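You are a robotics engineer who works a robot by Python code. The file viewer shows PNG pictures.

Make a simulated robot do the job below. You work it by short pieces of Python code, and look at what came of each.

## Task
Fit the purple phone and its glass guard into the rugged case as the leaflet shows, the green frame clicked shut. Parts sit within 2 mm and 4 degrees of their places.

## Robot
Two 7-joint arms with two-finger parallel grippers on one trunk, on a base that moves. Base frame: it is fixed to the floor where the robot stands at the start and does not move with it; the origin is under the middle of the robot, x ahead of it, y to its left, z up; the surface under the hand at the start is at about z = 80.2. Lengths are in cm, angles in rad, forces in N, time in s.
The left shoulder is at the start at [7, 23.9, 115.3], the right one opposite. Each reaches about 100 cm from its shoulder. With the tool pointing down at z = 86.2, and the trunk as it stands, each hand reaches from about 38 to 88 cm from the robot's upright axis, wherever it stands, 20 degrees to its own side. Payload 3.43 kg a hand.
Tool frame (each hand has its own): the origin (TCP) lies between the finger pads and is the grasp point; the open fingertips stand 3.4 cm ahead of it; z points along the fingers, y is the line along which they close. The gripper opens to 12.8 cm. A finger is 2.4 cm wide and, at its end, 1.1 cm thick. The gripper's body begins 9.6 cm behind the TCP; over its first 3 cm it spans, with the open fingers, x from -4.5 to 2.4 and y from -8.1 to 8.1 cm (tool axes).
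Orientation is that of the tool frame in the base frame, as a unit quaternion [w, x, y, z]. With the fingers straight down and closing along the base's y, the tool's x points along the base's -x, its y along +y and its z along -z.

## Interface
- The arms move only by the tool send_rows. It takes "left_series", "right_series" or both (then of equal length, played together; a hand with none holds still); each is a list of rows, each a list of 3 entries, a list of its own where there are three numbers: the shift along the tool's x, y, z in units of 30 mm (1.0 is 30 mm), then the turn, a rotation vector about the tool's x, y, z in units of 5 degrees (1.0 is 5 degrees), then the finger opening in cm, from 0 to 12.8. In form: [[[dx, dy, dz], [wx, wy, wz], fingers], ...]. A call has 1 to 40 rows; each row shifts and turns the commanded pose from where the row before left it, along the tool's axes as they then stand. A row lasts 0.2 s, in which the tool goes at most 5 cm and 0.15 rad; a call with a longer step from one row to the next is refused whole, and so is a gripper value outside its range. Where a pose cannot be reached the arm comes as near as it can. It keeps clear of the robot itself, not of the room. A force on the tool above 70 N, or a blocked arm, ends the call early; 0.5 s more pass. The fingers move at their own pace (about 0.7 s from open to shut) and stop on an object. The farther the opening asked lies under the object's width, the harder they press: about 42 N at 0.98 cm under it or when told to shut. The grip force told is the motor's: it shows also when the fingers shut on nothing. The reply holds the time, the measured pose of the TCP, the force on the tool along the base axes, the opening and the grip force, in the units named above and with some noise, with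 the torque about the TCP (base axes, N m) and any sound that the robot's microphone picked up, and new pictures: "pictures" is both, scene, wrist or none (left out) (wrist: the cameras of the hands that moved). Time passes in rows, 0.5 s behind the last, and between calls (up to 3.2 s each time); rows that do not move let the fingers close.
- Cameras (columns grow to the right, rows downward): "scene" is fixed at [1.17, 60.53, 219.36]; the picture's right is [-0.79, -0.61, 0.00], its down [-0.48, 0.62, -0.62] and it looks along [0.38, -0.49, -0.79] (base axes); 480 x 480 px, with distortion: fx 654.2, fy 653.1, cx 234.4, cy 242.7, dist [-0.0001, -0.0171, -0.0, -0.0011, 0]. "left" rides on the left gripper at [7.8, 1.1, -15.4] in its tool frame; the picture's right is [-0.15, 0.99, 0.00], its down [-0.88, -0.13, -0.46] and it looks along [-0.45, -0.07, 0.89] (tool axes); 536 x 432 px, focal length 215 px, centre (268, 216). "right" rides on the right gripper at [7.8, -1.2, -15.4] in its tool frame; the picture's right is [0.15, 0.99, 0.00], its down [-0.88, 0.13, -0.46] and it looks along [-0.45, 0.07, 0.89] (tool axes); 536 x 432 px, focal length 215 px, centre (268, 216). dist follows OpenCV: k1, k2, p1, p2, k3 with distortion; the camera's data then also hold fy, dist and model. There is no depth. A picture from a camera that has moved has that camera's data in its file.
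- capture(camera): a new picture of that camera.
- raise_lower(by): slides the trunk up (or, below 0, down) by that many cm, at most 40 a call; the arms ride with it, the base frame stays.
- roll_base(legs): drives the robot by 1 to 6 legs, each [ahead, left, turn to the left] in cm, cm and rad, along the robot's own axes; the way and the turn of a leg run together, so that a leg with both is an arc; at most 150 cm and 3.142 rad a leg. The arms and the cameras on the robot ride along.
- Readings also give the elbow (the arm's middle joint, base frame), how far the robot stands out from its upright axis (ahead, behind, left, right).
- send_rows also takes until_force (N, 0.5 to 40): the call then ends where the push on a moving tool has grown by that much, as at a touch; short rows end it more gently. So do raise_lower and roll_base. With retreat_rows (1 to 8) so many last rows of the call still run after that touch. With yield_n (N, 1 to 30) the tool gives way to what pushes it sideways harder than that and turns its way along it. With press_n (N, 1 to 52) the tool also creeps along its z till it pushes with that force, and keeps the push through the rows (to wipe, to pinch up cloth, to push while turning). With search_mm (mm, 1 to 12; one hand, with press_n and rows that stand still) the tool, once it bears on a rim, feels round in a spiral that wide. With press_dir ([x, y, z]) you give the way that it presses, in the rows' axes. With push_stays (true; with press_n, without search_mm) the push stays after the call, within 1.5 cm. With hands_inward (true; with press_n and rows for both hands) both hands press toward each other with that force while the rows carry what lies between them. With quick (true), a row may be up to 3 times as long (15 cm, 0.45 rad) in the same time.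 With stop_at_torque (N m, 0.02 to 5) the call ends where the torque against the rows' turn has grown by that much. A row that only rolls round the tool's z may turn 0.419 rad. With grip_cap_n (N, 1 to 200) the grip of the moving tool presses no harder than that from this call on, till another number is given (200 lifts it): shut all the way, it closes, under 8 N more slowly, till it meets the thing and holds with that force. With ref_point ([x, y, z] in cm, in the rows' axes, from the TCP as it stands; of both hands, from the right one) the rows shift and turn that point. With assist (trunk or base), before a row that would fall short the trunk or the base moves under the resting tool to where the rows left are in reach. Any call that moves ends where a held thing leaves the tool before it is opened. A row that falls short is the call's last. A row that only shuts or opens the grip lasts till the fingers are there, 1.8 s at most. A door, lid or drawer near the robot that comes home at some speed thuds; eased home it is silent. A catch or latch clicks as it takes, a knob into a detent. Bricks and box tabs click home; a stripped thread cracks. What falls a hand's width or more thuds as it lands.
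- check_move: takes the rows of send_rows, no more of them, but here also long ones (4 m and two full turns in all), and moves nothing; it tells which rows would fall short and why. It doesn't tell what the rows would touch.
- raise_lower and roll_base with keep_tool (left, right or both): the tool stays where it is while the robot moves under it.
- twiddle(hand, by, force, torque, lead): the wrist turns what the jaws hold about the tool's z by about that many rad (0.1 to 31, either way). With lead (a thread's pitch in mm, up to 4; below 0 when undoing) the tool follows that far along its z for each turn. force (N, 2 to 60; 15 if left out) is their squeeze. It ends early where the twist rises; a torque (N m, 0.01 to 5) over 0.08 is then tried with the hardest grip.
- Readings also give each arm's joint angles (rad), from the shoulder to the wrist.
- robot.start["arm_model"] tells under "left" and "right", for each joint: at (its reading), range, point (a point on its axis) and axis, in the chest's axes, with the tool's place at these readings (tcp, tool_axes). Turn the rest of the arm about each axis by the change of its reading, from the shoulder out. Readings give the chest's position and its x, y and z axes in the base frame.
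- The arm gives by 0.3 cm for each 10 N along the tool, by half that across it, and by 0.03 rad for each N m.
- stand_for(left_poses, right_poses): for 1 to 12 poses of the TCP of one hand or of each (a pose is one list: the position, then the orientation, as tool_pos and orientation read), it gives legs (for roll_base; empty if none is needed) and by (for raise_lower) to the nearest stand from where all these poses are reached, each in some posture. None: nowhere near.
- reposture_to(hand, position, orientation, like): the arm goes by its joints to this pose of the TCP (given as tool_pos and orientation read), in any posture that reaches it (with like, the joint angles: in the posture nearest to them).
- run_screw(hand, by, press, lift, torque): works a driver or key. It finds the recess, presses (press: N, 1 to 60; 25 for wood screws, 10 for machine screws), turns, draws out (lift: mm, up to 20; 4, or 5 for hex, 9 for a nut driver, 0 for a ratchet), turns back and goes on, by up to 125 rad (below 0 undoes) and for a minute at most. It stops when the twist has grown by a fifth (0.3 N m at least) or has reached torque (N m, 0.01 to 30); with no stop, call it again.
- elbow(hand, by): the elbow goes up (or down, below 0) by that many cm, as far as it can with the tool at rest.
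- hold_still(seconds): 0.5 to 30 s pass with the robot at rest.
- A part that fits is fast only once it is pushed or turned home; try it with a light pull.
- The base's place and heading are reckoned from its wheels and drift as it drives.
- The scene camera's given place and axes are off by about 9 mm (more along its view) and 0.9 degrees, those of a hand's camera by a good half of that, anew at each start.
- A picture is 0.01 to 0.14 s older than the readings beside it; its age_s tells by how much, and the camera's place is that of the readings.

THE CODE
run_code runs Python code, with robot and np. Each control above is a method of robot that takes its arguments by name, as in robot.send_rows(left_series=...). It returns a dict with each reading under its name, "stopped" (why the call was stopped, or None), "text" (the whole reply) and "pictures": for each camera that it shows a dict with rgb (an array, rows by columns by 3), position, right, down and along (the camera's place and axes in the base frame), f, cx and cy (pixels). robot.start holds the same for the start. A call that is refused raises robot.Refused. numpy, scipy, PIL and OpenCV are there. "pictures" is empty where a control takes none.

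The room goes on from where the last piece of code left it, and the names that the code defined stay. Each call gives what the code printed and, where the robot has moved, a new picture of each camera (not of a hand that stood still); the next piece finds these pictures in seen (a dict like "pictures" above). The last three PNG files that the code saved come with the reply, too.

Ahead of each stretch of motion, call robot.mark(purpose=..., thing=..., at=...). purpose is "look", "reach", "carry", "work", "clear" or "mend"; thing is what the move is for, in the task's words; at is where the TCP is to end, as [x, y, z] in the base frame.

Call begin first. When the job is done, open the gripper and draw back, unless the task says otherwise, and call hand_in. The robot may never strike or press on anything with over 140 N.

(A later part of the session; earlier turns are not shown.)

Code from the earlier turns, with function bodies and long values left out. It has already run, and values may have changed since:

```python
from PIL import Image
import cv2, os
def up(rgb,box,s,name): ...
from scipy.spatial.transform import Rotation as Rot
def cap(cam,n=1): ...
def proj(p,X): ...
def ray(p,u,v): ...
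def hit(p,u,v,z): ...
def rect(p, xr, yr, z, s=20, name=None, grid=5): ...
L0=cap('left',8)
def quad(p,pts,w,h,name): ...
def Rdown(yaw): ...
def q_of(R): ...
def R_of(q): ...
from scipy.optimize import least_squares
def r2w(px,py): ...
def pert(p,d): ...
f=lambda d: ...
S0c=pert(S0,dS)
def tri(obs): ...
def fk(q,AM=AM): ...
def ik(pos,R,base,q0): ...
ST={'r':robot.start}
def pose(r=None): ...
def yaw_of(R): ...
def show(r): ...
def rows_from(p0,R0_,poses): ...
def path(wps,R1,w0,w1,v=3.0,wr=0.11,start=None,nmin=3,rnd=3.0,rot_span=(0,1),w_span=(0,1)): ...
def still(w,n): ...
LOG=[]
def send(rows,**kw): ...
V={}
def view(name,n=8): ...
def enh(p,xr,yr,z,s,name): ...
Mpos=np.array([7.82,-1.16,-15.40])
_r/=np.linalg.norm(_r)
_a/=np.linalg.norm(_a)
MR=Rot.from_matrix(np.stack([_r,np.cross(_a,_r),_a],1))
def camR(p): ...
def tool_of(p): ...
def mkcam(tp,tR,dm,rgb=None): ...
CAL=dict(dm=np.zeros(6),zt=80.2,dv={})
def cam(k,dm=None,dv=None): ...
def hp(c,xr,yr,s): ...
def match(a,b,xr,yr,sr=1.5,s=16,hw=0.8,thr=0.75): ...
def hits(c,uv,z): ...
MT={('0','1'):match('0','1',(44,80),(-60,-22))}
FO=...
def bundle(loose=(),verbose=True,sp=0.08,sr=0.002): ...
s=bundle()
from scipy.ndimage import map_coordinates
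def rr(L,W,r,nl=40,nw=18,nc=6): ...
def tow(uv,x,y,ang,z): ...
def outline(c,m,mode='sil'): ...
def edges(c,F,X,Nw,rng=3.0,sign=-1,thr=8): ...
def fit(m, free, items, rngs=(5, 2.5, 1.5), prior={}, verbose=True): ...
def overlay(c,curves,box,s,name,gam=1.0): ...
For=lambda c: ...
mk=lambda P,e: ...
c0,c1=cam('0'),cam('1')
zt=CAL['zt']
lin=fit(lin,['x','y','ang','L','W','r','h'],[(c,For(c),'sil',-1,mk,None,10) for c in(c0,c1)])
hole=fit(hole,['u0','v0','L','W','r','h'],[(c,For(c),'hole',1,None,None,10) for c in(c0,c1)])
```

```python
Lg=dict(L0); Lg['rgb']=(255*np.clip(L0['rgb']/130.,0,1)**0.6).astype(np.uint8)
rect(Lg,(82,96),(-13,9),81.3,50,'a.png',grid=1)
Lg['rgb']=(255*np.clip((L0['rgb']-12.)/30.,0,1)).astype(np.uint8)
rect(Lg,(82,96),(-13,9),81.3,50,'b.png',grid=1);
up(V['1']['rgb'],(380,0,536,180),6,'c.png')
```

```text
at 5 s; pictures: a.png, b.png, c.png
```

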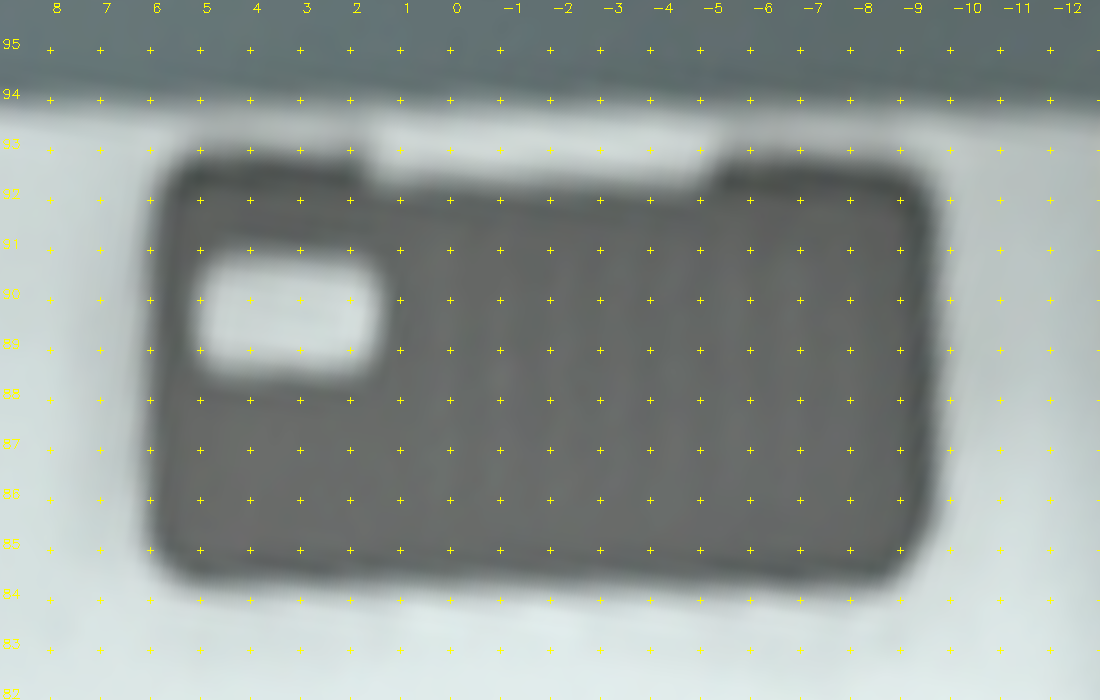

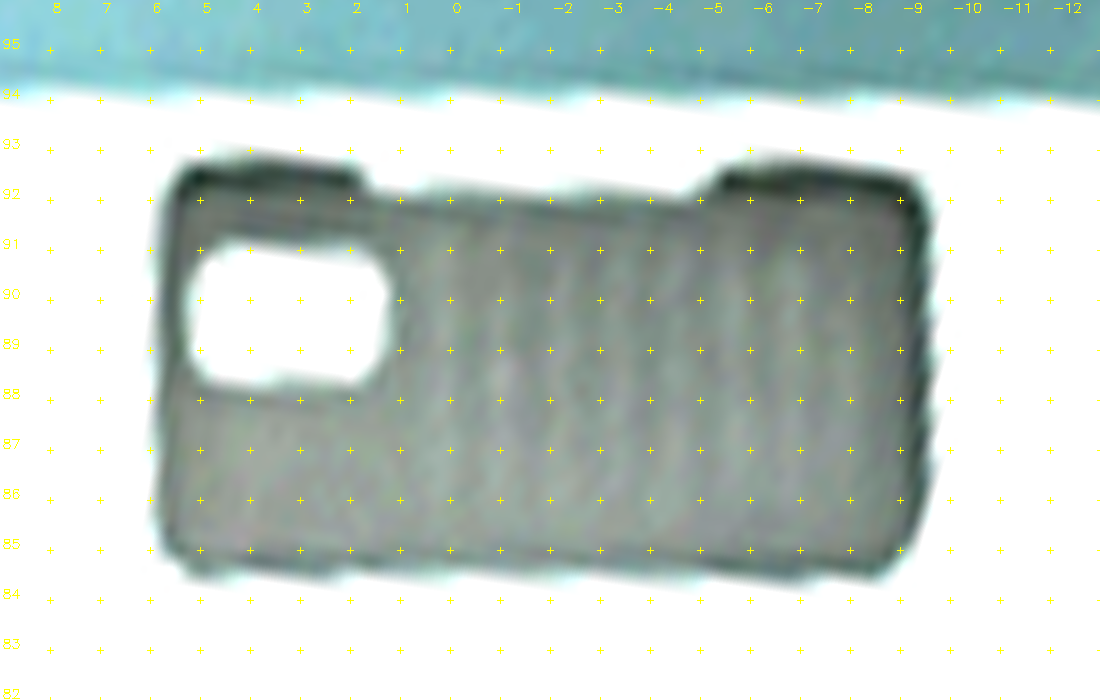

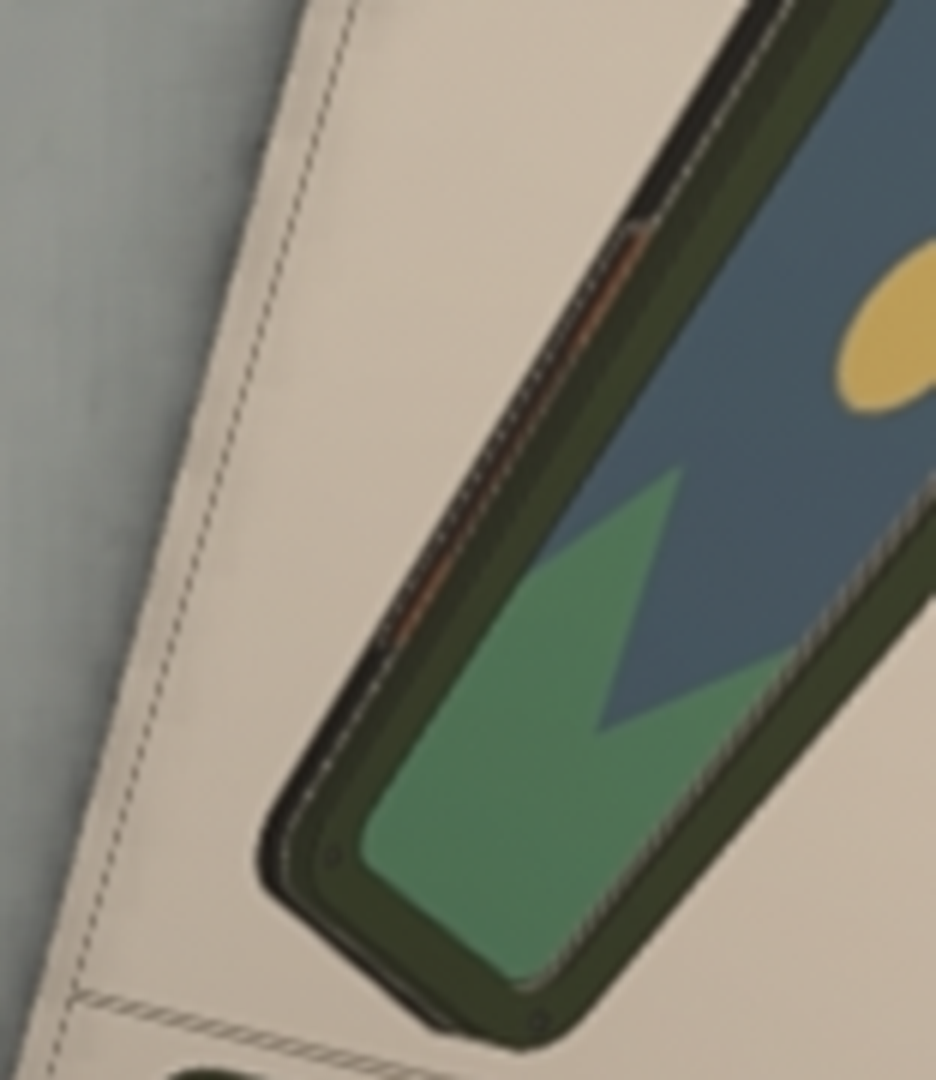

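```python
def cur(k): c=cam(k); return c['tp'],c['tR']
tg=tow([2.0,0],lin['x'],lin['y'],lin['ang'],zt+0.3+3.4)[0]; print(tg,yaw_of(cur('1')[1]))
robot.mark(purpose='reach',thing='orange liner of the rugged case',at=tg.tolist())
send(path([tg+[0,0,3],tg],Rdown(-90+lin['ang']),10.5,9.4,v=2.0,start=cur('1'),rot_span=(0,.7),w_span=(0,.7))+still(9.4,1)); view('2')
c2=cam('2'); print(c2['tp'],yaw_of(c2['tR']),c2['tR'].apply([0,0,1]))
MT[('1','2')]=match('1','2',(44,80),(-60,-22),sr=0.6);MT[('0','2')]=match('0','2',(44,80),(-60,-22),sr=0.6); s=bundle()
c0,c1,c2=cam('0'),cam('1'),cam('2'); zt=CAL['zt']; lin['z']=zt
lin=fit(lin,['x','y','ang','L','W','r','h'],[(c,For(c),'sil',-1,mk,None,10) for c in(c0,c1,c2)])
l2=fit(lin,['x','y','ang','z'],[(c,For(c),'sil',-1,mk,None,10) for c in(c2,)])
def intool(c,m): return np.round(c['tR'].inv().apply(np.array([m['x'],m['y'],m['z']])-c['tp']),3), round(m['ang']-90-yaw_of(c['tR']),2)
print(intool(c2,l2))
overlay(c2,[(outline(c2,lin,'top')[0],(0,255,0))],(190,90,350,280),6,'a.png')
```

```text
[ 65.92622029 -42.55354443  84.00451359] -93.84324975813959
t 6.6 pos [ 65.82 -42.46  84.46] yaw -94.94 z [ 1.980e-02 -9.000e-04 -9.998e-01] w 9.48 grip 0.2 F [-2.8, -0.9, 10.2] M [-0.04, -0.47, -0.05] stop None
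   q [1.429, 0.942, -1.538, 1.477, -1.656, 1.464, -0.949] elbow [34.41, -56.59, 111.52] chest [0.27, -0.08, 115.33]
   EXTRA {"right joints allow a turn about the tool's z of": [3.84, -1.92]}
[ 65.95315559 -42.56542253  84.50302425] -94.86928547375743 [ 2.28200303e-02 -9.86060000e-04 -9.99739103e-01]
1 2 32 32 shift [-0.005  0.063]
0 2 22 20 shift [-0.012  0.063]
dm [-3.89200e-01  3.48800e-01  6.00700e-01  2.00000e-04 -1.40000e-03
 -3.80000e-03  8.03115e+01  1.29600e-01  3.38850e+00  1.15460e+00] 
sd [0.0697 0.0463 0.1668 0.0017 0.0016 0.0022 0.1702 0.0528 0.0779 0.0168] rms 0.5157752546006129
0 [-0.0106  0.036  -0.0078  0.0008 -0.0005  0.0002] tcp [ 63.75 -37.44 108.34] read [ 63.58 -37.37 108.39]
1 [ 0.016   0.003   0.0066 -0.      0.0006  0.0006] tcp [ 65.48 -43.17  92.22] read [ 65.32 -43.05  92.31]
2 [-0.0054 -0.0392 -0.0066  0.0004 -0.0001 -0.0008] tcp [ 65.95 -42.6   84.5 ] read [ 65.82 -42.46  84.46]
{'x': (65.764, 0.006), 'y': (-44.526, 0.014), 'ang': (-4.738, 0.056), 'L': (15.619, 0.029), 'W': (8.075, 0.018), 'r': (1.18, 0.033), 'h': (1.148, 0.041)} n [104, 104, 11] mad 0.098
{'x': (66.359, 0.126), 'y': (-44.368, 0.013), 'ang': (-4.199, 0.269), 'z': (80.482, 0.038)} n [28] mad 0.158
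(array([-1.727,  0.469,  4.024]), np.float64(0.72))
at 7 s; pictures: scene, right, a.png
```

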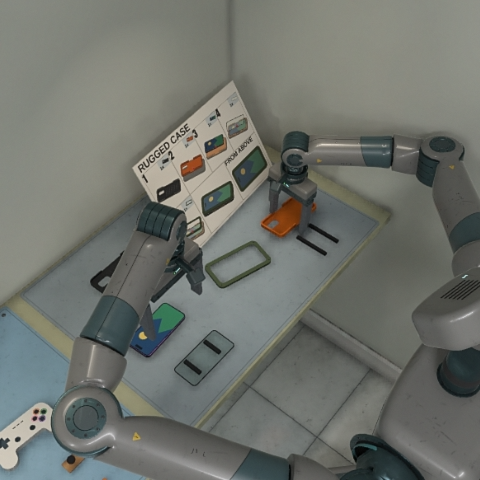

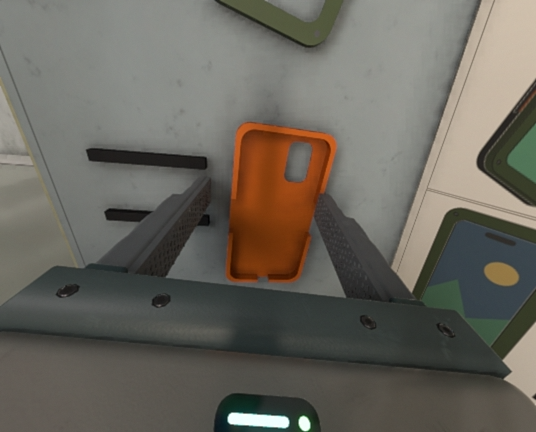

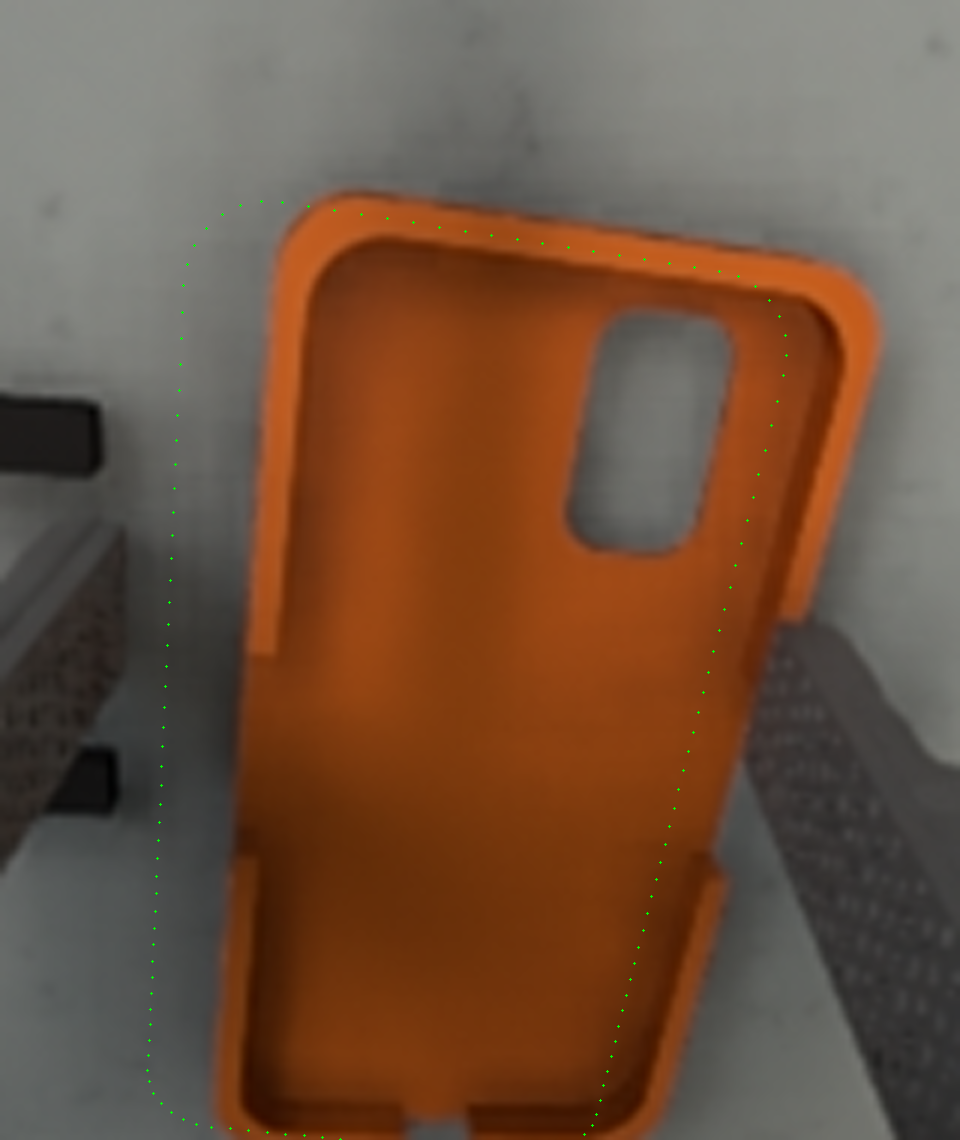

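```python
l2=fit(dict(lin,x=66.9,y=-44.3),['x','y','ang','z'],[(c2,For(c2),'sil',-1,mk,None,10)],rngs=(7,4,2,1.5)); print(intool(c2,l2))
up(c2['rgb'],(295,175,345,225),16,'b.png')
tg2=tow([2.0,0],l2['x'],l2['y'],l2['ang'],85.7)[0]; print(tg2)
robot.mark(purpose='mend',thing='orange liner of the rugged case',at=tg2.tolist())
CMD=[tg.copy(),Rdown(-90-4.776)]
send(path([[tg[0],tg[1],85.7],tg2],Rdown(-90+l2['ang']),9.4,11,v=0.7,start=tuple(CMD),rnd=0.5,rot_span=(.5,1),w_span=(.5,1))+still(11,1)); view('3')
c3=cam('3'); print(c3['tp'],yaw_of(c3['tR']),c3['tR'].apply([0,0,1]))
l3=fit(l2,['x','y','ang','z'],[(c3,For(c3),'sil',-1,mk,None,10)],rngs=(7,4,2,1.5)); print(intool(c3,l3))
overlay(c3,[(outline(c3,l3,'top')[0],(0,255,0))],(190,90,350,280),6,'a.png')
```

```text
{'x': (66.951, 0.005), 'y': (-44.411, 0.007), 'ang': (-4.669, 0.05), 'z': (80.386, 0.018)} n [93] mad 0.1
(array([-1.719,  1.06 ,  4.133]), np.float64(0.25))
[ 67.11380641 -42.41750241  85.7       ]
t 8.8 pos [ 67.18 -42.28  85.53] yaw -94.94 z [ 1.0e-04  2.8e-03 -1.0e+00] w 11.1 grip 0.1 F [-0.1, 0.0, -0.2] M [0.0, -0.01, 0.02] stop None
   q [1.45, 0.909, -1.531, 1.419, -1.639, 1.501, -0.974] elbow [35.63, -55.52, 111.99] chest [0.48, -0.05, 115.36]
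   EXTRA {"right joints allow a turn about the tool's z of": [4.014, -1.92]}
[ 67.10651483 -42.37317155  85.55652379] -94.82897161427906 [-6.92693549e-05  4.36412121e-04 -9.99999902e-01]
{'x': (66.829, 0.005), 'y': (-44.355, 0.007), 'ang': (-4.574, 0.054), 'z': (80.226, 0.014)} n [104] mad 0.104
(array([-2.   , -0.109,  5.33 ]), np.float64(0.25))
at 9 s; pictures: scene, right, b.png, a.png
```

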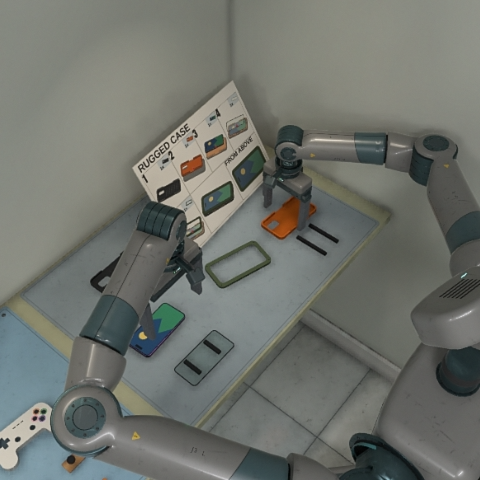

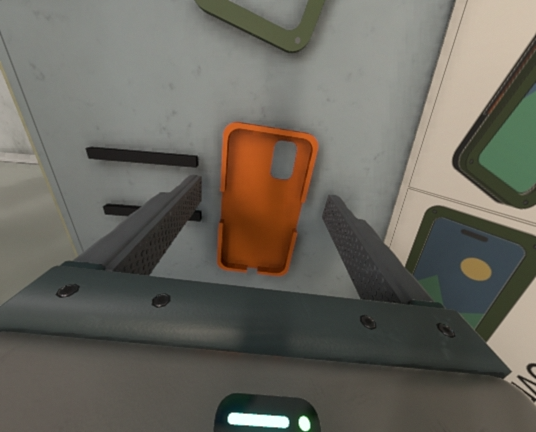

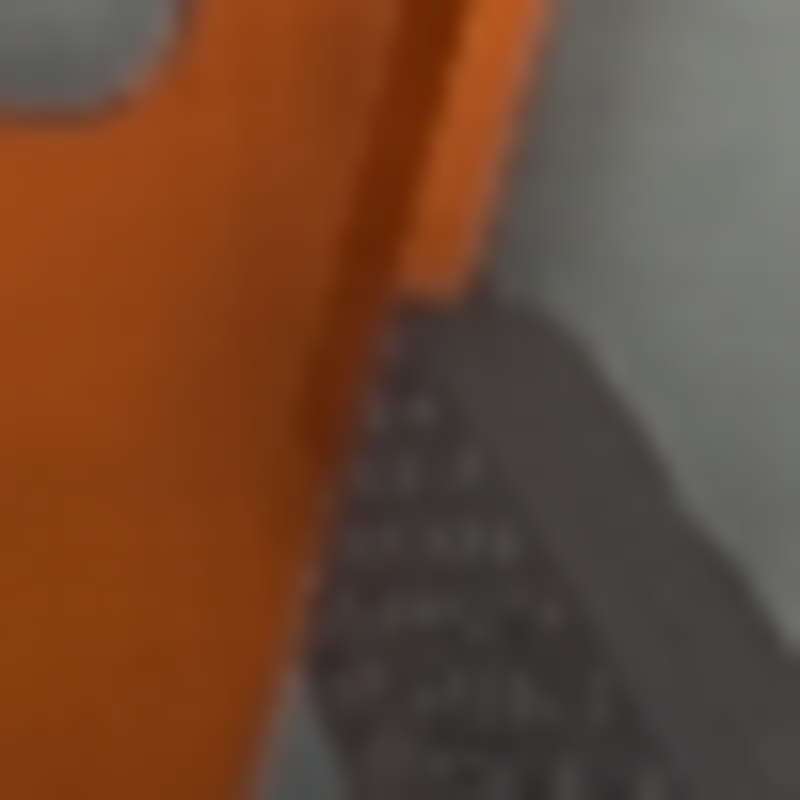

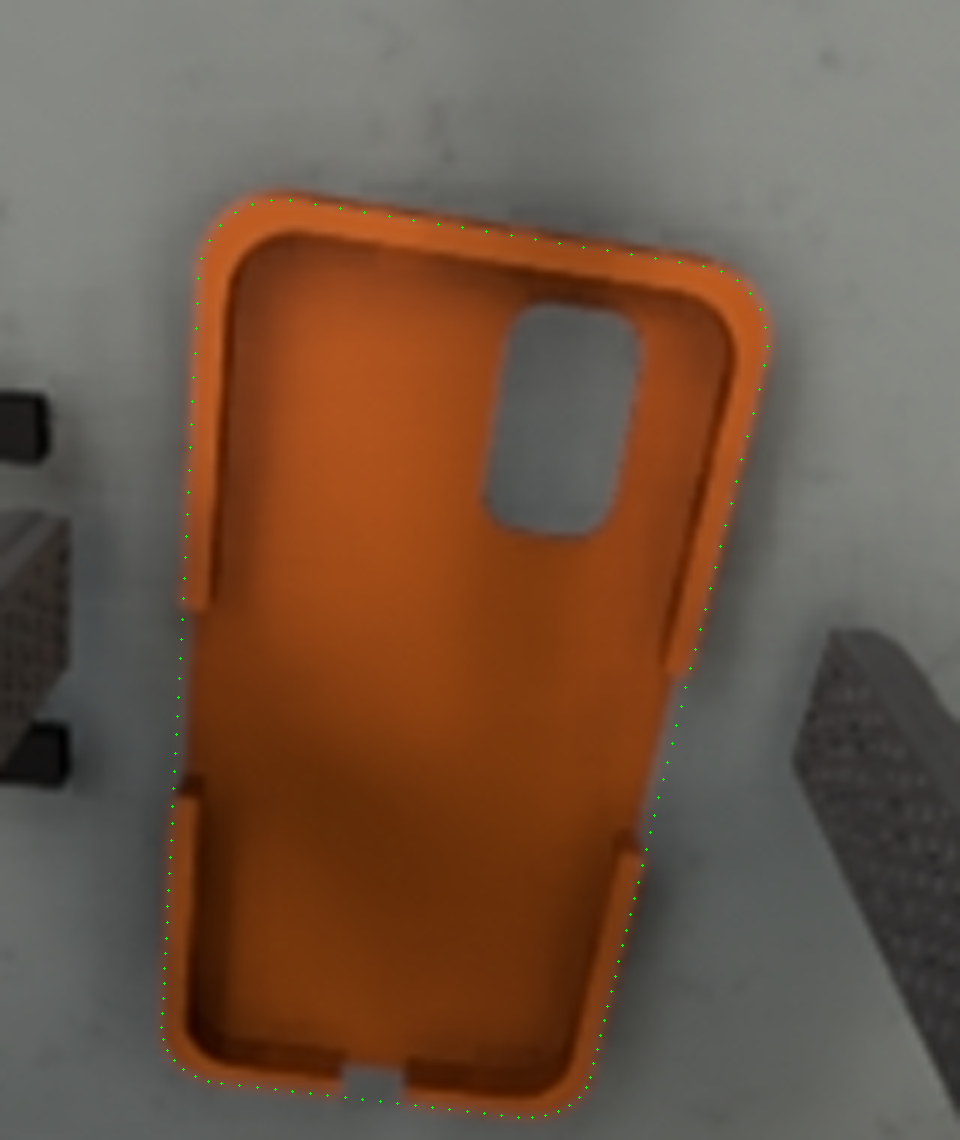

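```python
tg=tow([2.0,0],l3['x'],l3['y'],l3['ang'],83.8)[0]; print(tg)
robot.mark(purpose='reach',thing='orange liner of the rugged case',at=tg.tolist())
r=send(path([tg],Rdown(-90+l3['ang']),11,10.2,v=0.5,start=cur('3')),until_force=4)
if not r['stopped']:
    r=send(still(0,1)+still(0,2),grip_cap_n=20)
view('4'); c4=cam('4'); print(c4['tp'],yaw_of(c4['tR']),c4['tR'].apply([0,0,1]))
mkg=lambda P,e:((P[:,0]>3.6)|(P[:,0]<-2.3))&~((P[:,0]<0)&(np.abs(P[:,1])<1.2))
l4=fit(l3,['x','y','ang','z'],[(c4,For(c4),'sil',-1,mkg,None,10)],rngs=(7,4,2,1.5)); print(intool(c4,l4))
overlay(c4,[(outline(c4,l4,'top')[0],(0,255,0))],(190,105,350,295),6,'a.png')
```

```text
[ 66.98892078 -42.36105547  83.8       ]
t 10.8 pos [ 66.99 -42.31  83.86] yaw -94.46 z [ 0.0042 -0.0016 -1.    ] w 10.09 grip 0.0 F [0.2, 0.5, -0.5] M [0.0, 0.03, 0.04] stop None
   q [1.424, 0.908, -1.536, 1.417, -1.655, 1.473, -0.983] elbow [35.65, -56.11, 111.05] chest [0.48, -0.05, 115.36]
   EXTRA {"right joints allow a turn about the tool's z of": [4.014, -1.92]}
t 12.6 pos [ 67.04 -42.3   83.83] yaw -94.37 z [-0.0015 -0.0014 -1.    ] w 8.03 grip 20.0 F [-0.1, 0.1, 0.9] M [-0.01, -0.01, 0.02] stop None
   q [1.422, 0.906, -1.534, 1.408, -1.651, 1.475, -0.988] elbow [35.63, -55.83, 111.06] chest [0.47, -0.05, 115.36]
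   EXTRA {'left_mean force': [-0.14, -0.03, -0.15], 'right_mean force': [0.07, 0.11, 0.03], "right joints allow a turn about the tool's z of": [4.014, -1.92]}
[ 67.14570774 -42.46060998  83.76199763] -94.31585272007989 [-1.46172341e-03 -3.56465123e-04 -9.99998868e-01]
{'x': (66.955, 0.005), 'y': (-44.422, 0.007), 'ang': (-4.69, 0.054), 'z': (80.234, 0.012)} n [96] mad 0.105
(array([-1.968, -0.038,  3.529]), np.float64(-0.37))
at 13 s; pictures: scene, right, a.png
```

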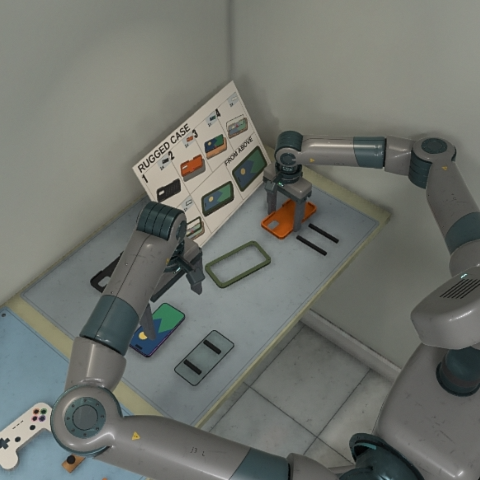

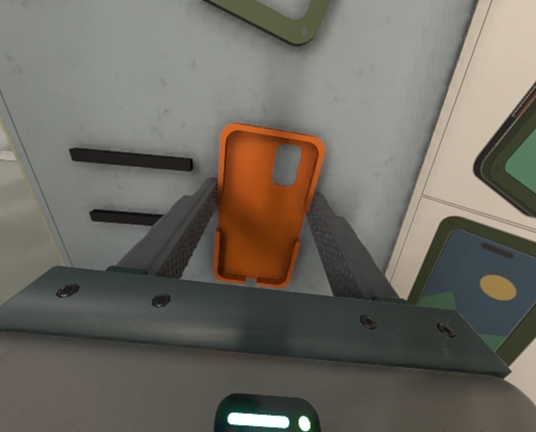

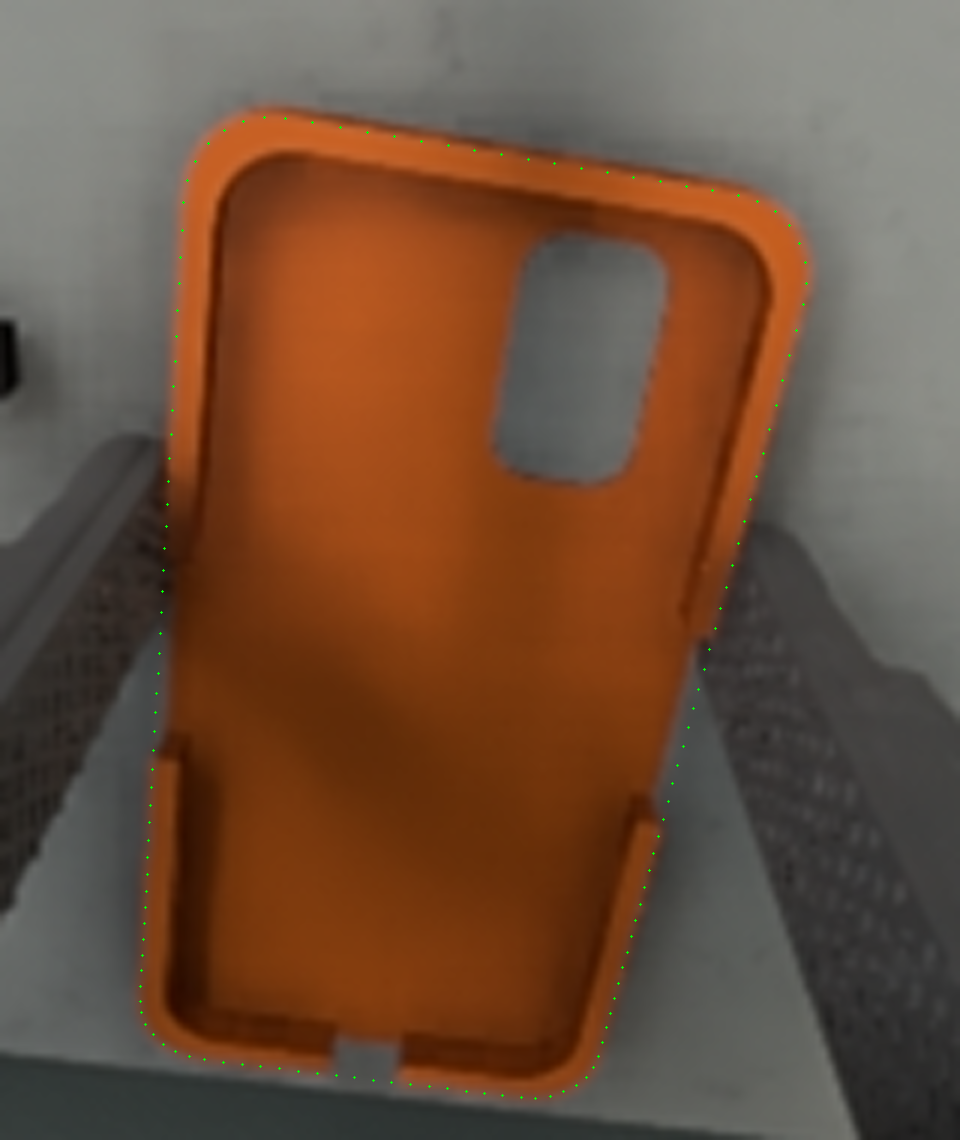

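```python
robot.mark(purpose='carry',thing='orange liner of the rugged case',at=[89,0,84.1])
p4,_=cur('4')
send(path([p4+[0,0,6],[62,-20,94]],Rdown(-99),0,0,v=3.0,start=cur('4'),rnd=4,rot_span=(.2,1))+still(0,1)); view('5')
c5=cam('5'); print(c5['tp'],yaw_of(c5['tR']),c5['tR'].apply([0,0,1]))
def toolcam(k):  # the camera in a frame where the TCP is at the origin, pointing down, yaw -90
    return mkcam(np.zeros(3),Rdown(-90),CAL['dm'],V[k]['rgb'])
for k in '45':
    t=toolcam(k); lh=fit(dict(lin,x=0,y=-2,ang=0,z=-3.5,su=0,sv=0),['x','y','ang','z','su'],[(t,For(t),'sil',-1,mkg,None,10)])
```

```text
t 16.1 pos [ 61.97 -19.72  94.16] yaw -99.17 z [-0.0013  0.0015 -1.    ] w 8.03 grip 19.4 F [0.5, 0.0, -1.3] M [0.0, 0.0, 0.01] stop None
   q [1.581, 0.663, -1.497, 1.74, -1.552, 1.644, -0.332] elbow [43.0, -47.58, 115.24] chest [0.55, 0.01, 114.74]
   EXTRA {"right joints allow a turn about the tool's z of": [3.316, -2.618]}
[ 62.04365039 -19.87040561  94.04759405] -99.27944119073214 [-0.00196095  0.00287511 -0.99999394]
{'x': (-0.039, 0.004), 'y': (-1.967, 0.006), 'ang': (-0.364, 0.047), 'z': (-3.49, 0.016), 'su': (0.007, 0.002)} n [96] mad 0.088
{'x': (-0.043, 0.005), 'y': (-1.953, 0.007), 'ang': (-0.383, 0.053), 'z': (-3.525, 0.016), 'su': (0.001, 0.002)} n [96] mad 0.137
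at 16 s; pictures: scene, right
```

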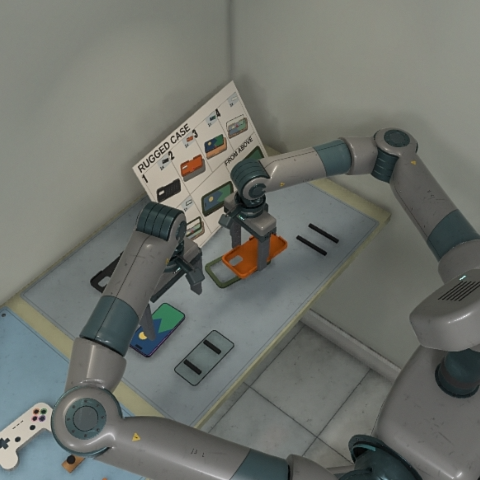

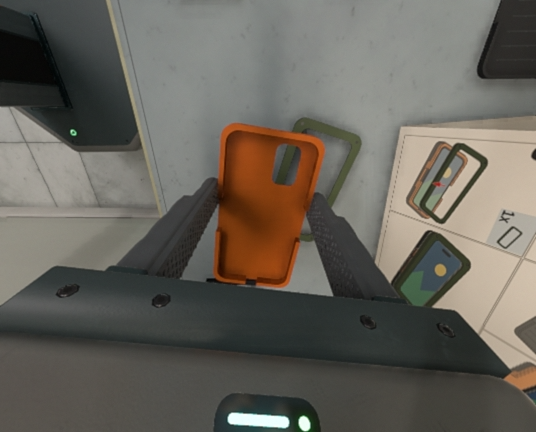

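```python
print(hit(c5,400,127,80.3),hit(c5,535,117,80.3))
print(tri([(S0c,132,167),(c5,535,131)]))
quad(c5,[(535,131),(535,263),(388,209),(400,127)],900,1000,'a.png')
overlay(c5,[],(456,0,536,90),11,'b.png',gam=0.5)
```

```text
[ 78.67790419 -14.94312772  80.3       ] [ 94.62586095 -14.00372442  80.3       ]
(array([ 97.45244459, -18.47332415,  89.61225778]), [array([ 8.8, 32. ]), array([117. ,  44.1])])
at 16 s; pictures: a.png, b.png
```

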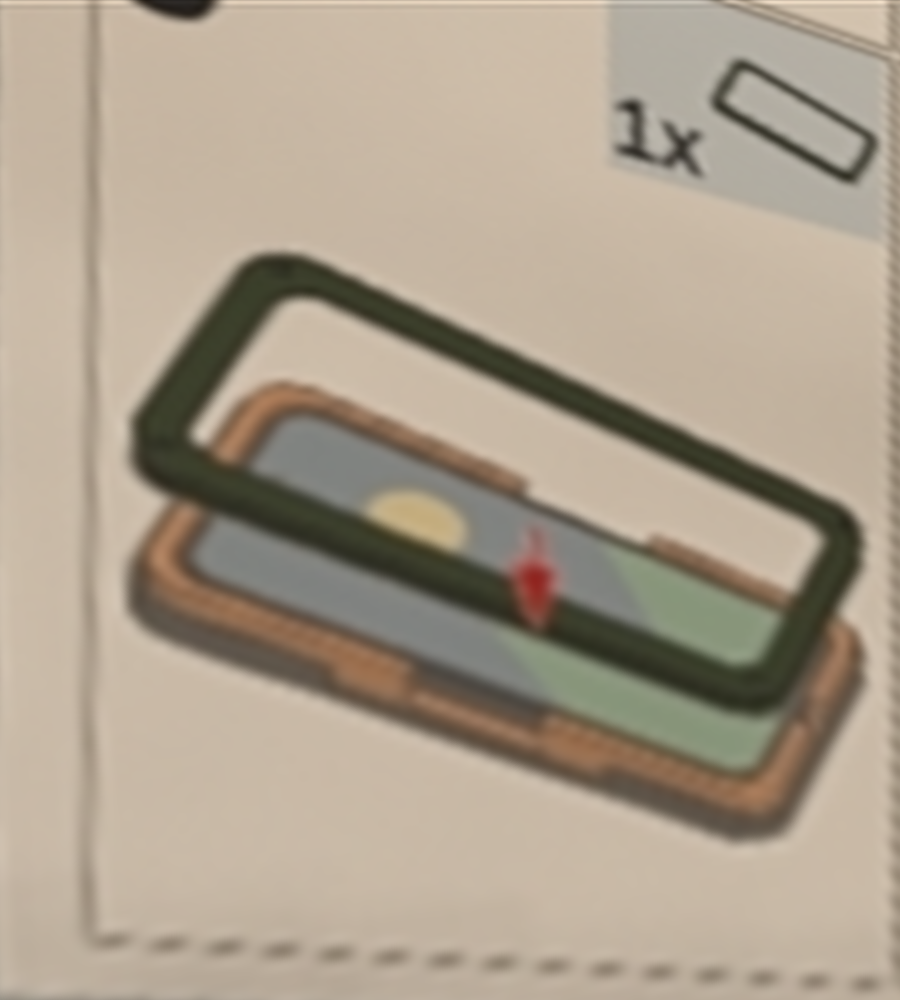

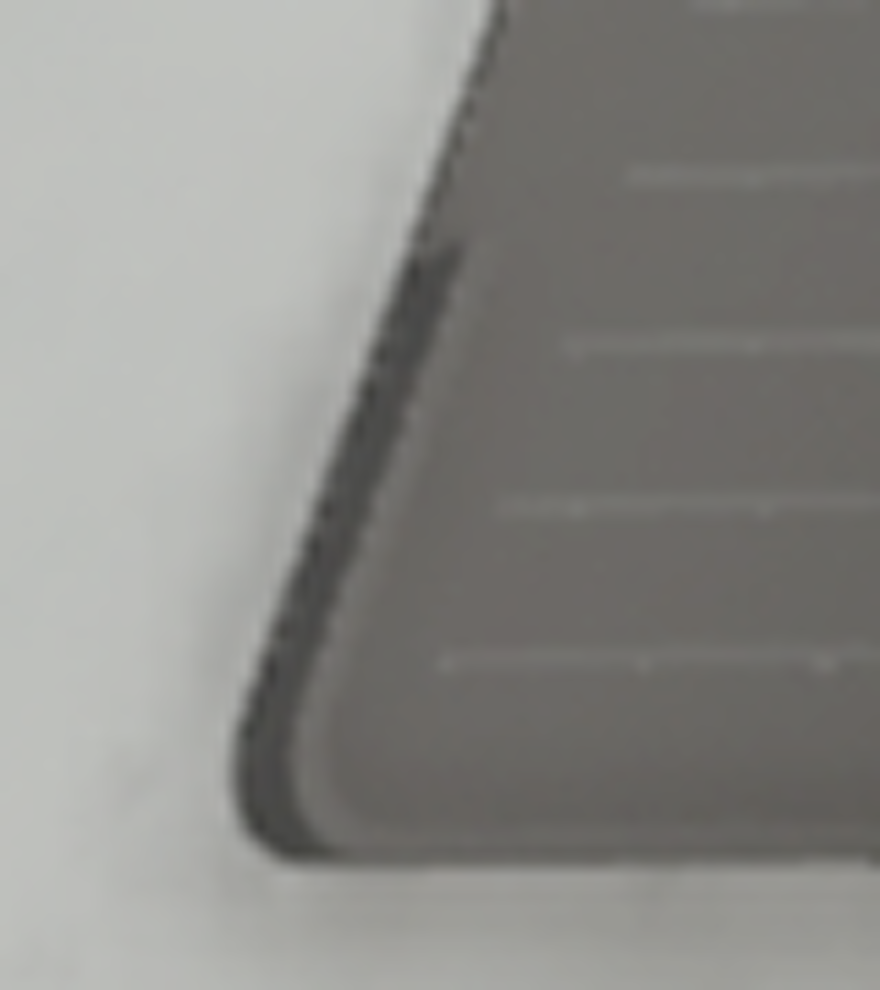

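```python
robot.mark(purpose='carry',thing='orange liner of the rugged case',at=[89,0,84.1])
r=robot.roll_base(legs=[[13.7,9.0,0.15]]); ST['r']=r; LOG.append(r); show(r); print(r['robot x, y, heading'],r['left_tool_pos'])
view('6'); c6=cam('6'); print(c6['tp'],yaw_of(c6['tR']),c6['tR'].apply([0,0,1]))
g=dict(c6); g['rgb']=(255*(c6['rgb']/255.)**0.6).astype(np.uint8)
rect(g,(48,98),(-18,20),80.8,22,'a.png',grid=2);
```

```text
t 18.4 pos [77.06 -0.55 94.32] yaw -90.81 z [ 0.0056 -0.0029 -1.    ] w 8.03 grip 19.5 F [-0.7, 0.8, -0.3] M [0.0, 0.03, -0.03] stop None
   q [1.583, 0.663, -1.499, 1.747, -1.557, 1.644, -0.325] elbow [62.11, -31.17, 115.31] chest [13.46, 9.73, 114.85]
[12.42, 9.73, 0.148] [68.14, 29.0, 109.9]
[77.11856506 -0.798072   94.04705342] -90.75810523153739 [ 0.00468481 -0.0015211  -0.99998787]
at 18 s; pictures: scene, right, left, a.png
```

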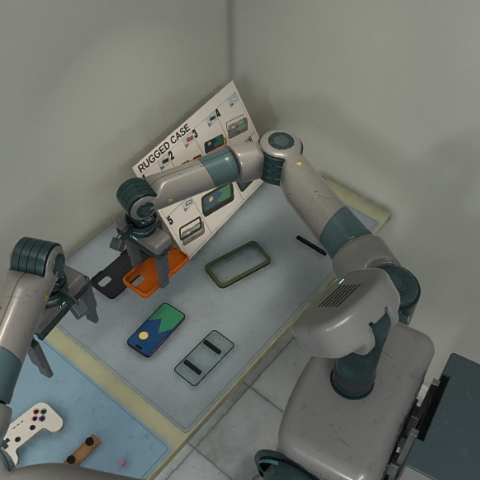

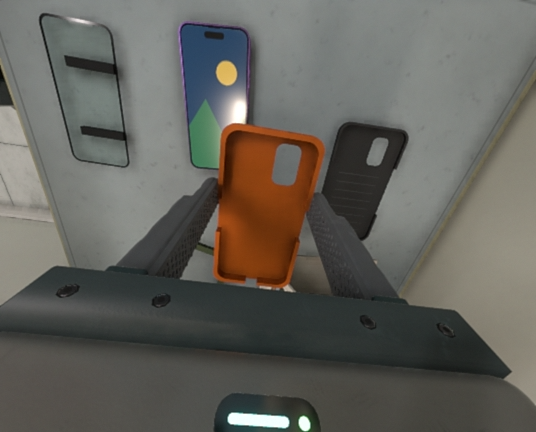

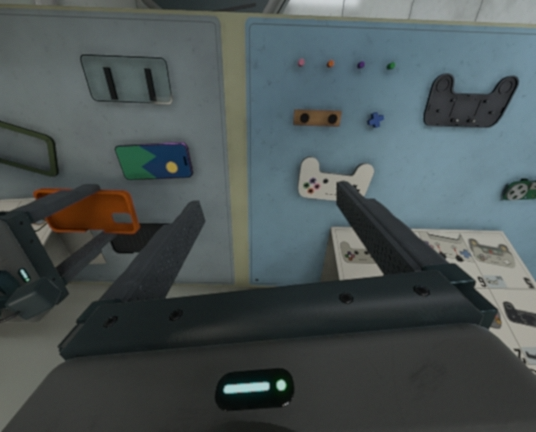

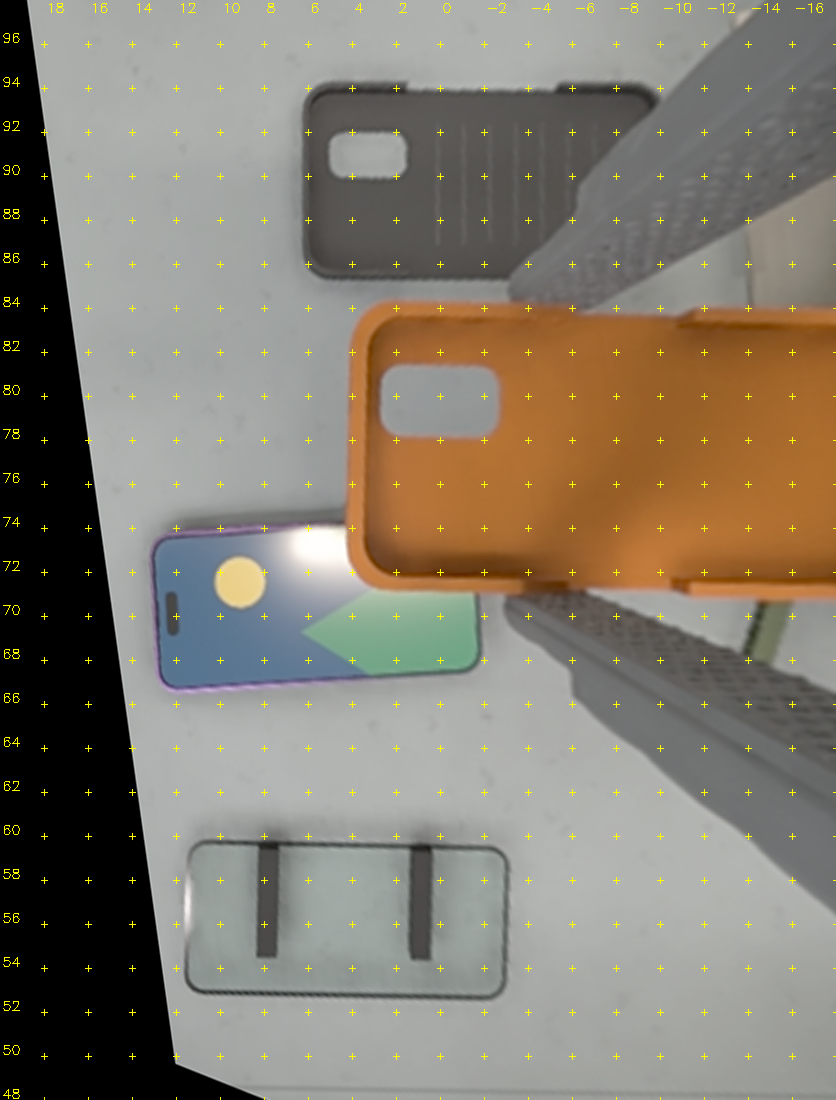

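```python
def bundle(verbose=True,sp=0.04,sr=0.0015,loose=('5b',),only=None):
    ks=sorted({k for ab in MT for k in ab})
    def f(x):
        dm=x[:6]; zt=x[6]; g,tz,hw=x[7:10]; dv={k:x[10+6*i:16+6*i] for i,k in enumerate(ks)}
        C={k:cam(k,dm,dv[k]) for k in ks}
        res=[dm[:3]/0.5,dm[3:]/0.007,[(zt-80.15)/0.1,g/0.1,(tz-3.4)/0.05,(hw-1.2)/0.1]]
        for k in ks: res+=[dv[k][:3]/([1,1,.2] if k in loose else sp),dv[k][3:]/([.003,.003,.02] if k in loose else sr)]
        for (a,b),m in MT.items():
            res.append(((hits(C[a],m[:,:2],zt)-hits(C[b],m[:,2:],zt))[:,:2]/0.03).ravel())
        c=mkcam(np.zeros(3),Rot.identity(),dm)
        for w,uv in FO:
            y=w/2+g; res.append(((proj(c,[[hw,-y,tz],[-hw,-y,tz],[hw,y,tz],[-hw,y,tz]])-uv)/0.4).ravel())
        return np.concatenate(res)
    s=least_squares(f,np.r_[CAL['dm'],CAL['zt'],0,3.4,1.2,np.concatenate([CAL['dv'].get(k,np.zeros(6)) for k in ks])],loss='soft_l1',f_scale=2,x_scale='jac')
    x=s.x; sd=np.sqrt(np.diag(np.linalg.inv(s.jac.T@s.jac)))
    CAL.update(dm=x[:6],zt=x[6],fing=x[7:10]); CAL['dv'].update({k:x[10+6*i:16+6*i] for i,k in enumerate(ks)})
    if verbose:
        print('dm',np.round(x[:10],4),'\nsd',np.round(sd[:10],4),'rms',np.sqrt(np.mean(s.fun**2)))
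        for k in ks: print(k,np.round(CAL['dv'][k],4),'tcp',np.round(cam(k)['tp'],2),'read',V[k]['tp'])
    return s
np.set_printoptions(suppress=True,linewidth=160)
V['5b']=V['5']
def addm(a,b,xr,yr,**kw):
    m=match(a,b,xr,yr,**kw)
    if m is not None and len(m)>=7: MT[(a,b)]=m
addm('1','3',(44,80),(-60,-22),sr=0.5); addm('0','4',(44,80),(-60,-22),sr=0.5); addm('3','4',(44,80),(-60,-22),sr=0.5); addm('0','5',(44,90),(-50,5),sr=0.6)
addm('5b','6',(44,98),(-35,5),sr=1.0)
s=bundle()
zt=CAL['zt']; c0,c1,c5,c6=cam('0'),cam('1'),cam('5b'),cam('6'); lin['z']=zt
lin=fit(lin,['x','y','ang','L','W','r','h'],[(c,For(c),'sil',-1,mk,None,10) for c in(c0,c1)])
for k in '34':
    c=cam(k); l_=fit(dict(l3,z=zt),['x','y','ang','L','W','r'],[(c,For(c),'sil',-1,mkg,None,10)])
    h_=fit(dict(l_,u0=5.1,v0=1.4,L=3.55,W=2.15,r=0.75,h=0.2),['u0','v0','L','W','r'],[(c,For(c),'hole',1,None,None,10)])
Fg=lambda c:c['rgb'].astype(float).mean(2)
m6=lambda P,e:((P[:,1]<0)&(P[:,0]>-1))|((P[:,1]>=0)&((P[:,0]>3.9)|((P[:,0]<-3.9)&(P[:,0]>-7.7))))
sh=dict(x=89.65,y=-1.9,ang=0,L=16.2,W=8.6,r=1.4,z=zt,h=0.8)
sh=fit(sh,['x','y','ang','L','W','r'],[(c6,Fg(c6),'sil',1,m6,None,10),(c5,Fg(c5),'sil',1,None,None,10)])
shh=fit(dict(sh,u0=5.1,v0=1.4,L=3.55,W=2.15,r=0.75,h=0.2),['u0','v0','L','W','r'],[(c6,Fg(c6),'hole',-1,None,None,10)])
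overlay(c6,[(outline(c6,sh,'top')[0],(0,255,0)),(outline(c6,sh,'bot')[0],(255,0,0)),(outline(c6,shh,'hole')[0],(0,255,0))],(310,112,420,250),8,'a.png',gam=0.5)
overlay(c6,[],(310,112,420,250),8,'b.png',gam=0.5)
```

```text
1 3 37 36 shift [-0.058  0.037]
0 4 19 17 shift [0.023 0.024]
3 4 31 28 shift [ 0.091 -0.015]
0 5 39 38 shift [0.016 0.052]
5b 6 26 26 shift [0.174 0.03 ]
dm [-0.4104  0.3848  0.7242  0.0012 -0.0026 -0.0032 80.1562  0.0919  3.3953  1.1485] 
sd [0.035  0.0269 0.08   0.0009 0.0009 0.0016 0.0741 0.0281 0.0471 0.0144] rms 0.6309171754343218
0 [-0.0439  0.0386 -0.0077  0.0001  0.001   0.0006] tcp [ 63.72 -37.43 108.34] read [ 63.58 -37.37 108.39]
1 [ 0.0174  0.0279 -0.0056  0.0002  0.0002  0.0012] tcp [ 65.49 -43.15  92.21] read [ 65.32 -43.05  92.31]
2 [-0.0101 -0.0194 -0.0248  0.0004 -0.0005 -0.0003] tcp [ 65.94 -42.58  84.48] read [ 65.82 -42.46  84.46]
3 [ 0.0582 -0.0142  0.0069 -0.0006 -0.0005 -0.0011] tcp [ 67.16 -42.39  85.56] read [ 67.18 -42.28  85.53]
4 [-0.0241 -0.0026 -0.0033 -0.0005  0.0004 -0.0007] tcp [ 67.12 -42.46  83.76] read [ 67.04 -42.3   83.83]
5 [ 0.0076 -0.0271  0.0361 -0.0002  0.0005  0.0003] tcp [ 62.05 -19.9   94.08] read [ 61.97 -19.72  94.16]
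5b [ 0.1049 -0.0118 -0.1137  0.0001  0.0001 -0.0008] tcp [ 62.15 -19.88  93.93] read [ 61.97 -19.72  94.16]
6 [-0.0002  0.      0.0037 -0.0004 -0.0007 -0.    ] tcp [77.12 -0.8  94.05] read [77.06 -0.55 94.32]
{'x': (65.773, 0.006), 'y': (-44.56, 0.015), 'ang': (-4.748, 0.057), 'L': (15.637, 0.032), 'W': (8.08, 0.021), 'r': (1.188, 0.034), 'h': (1.16, 0.052)} n [104, 104] mad 0.096
{'x': (66.895, 0.005), 'y': (-44.392, 0.008), 'ang': (-4.664, 0.049), 'L': (15.561, 0.017), 'W': (8.077, 0.01), 'r': (1.104, 0.032)} n [98] mad 0.096
{'u0': (5.113, 0.005), 'v0': (1.411, 0.003), 'L': (3.561, 0.01), 'W': (2.119, 0.007), 'r': (0.713, 0.025)} n [140] mad 0.09
{'x': (66.937, 0.004), 'y': (-44.442, 0.007), 'ang': (-4.762, 0.047), 'L': (15.558, 0.015), 'W': (8.072, 0.009), 'r': (1.087, 0.03)} n [100] mad 0.094
{'u0': (5.107, 0.004), 'v0': (1.411, 0.003), 'L': (3.553, 0.009), 'W': (2.123, 0.006), 'r': (0.709, 0.02)} n [140] mad 0.005
{'x': (89.792, 0.006), 'y': (-1.95, 0.005), 'ang': (-0.118, 0.063), 'L': (16.324, 0.012), 'W': (8.682, 0.013), 'r': (1.42, 0.03)} n [74, 35] mad 0.093
{'u0': (5.135, 0.006), 'v0': (1.407, 0.005), 'L': (3.549, 0.013), 'W': (2.155, 0.01), 'r': (0.73, 0.032)} n [140] mad 0.014
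at 18 s; pictures: a.png, b.png
```

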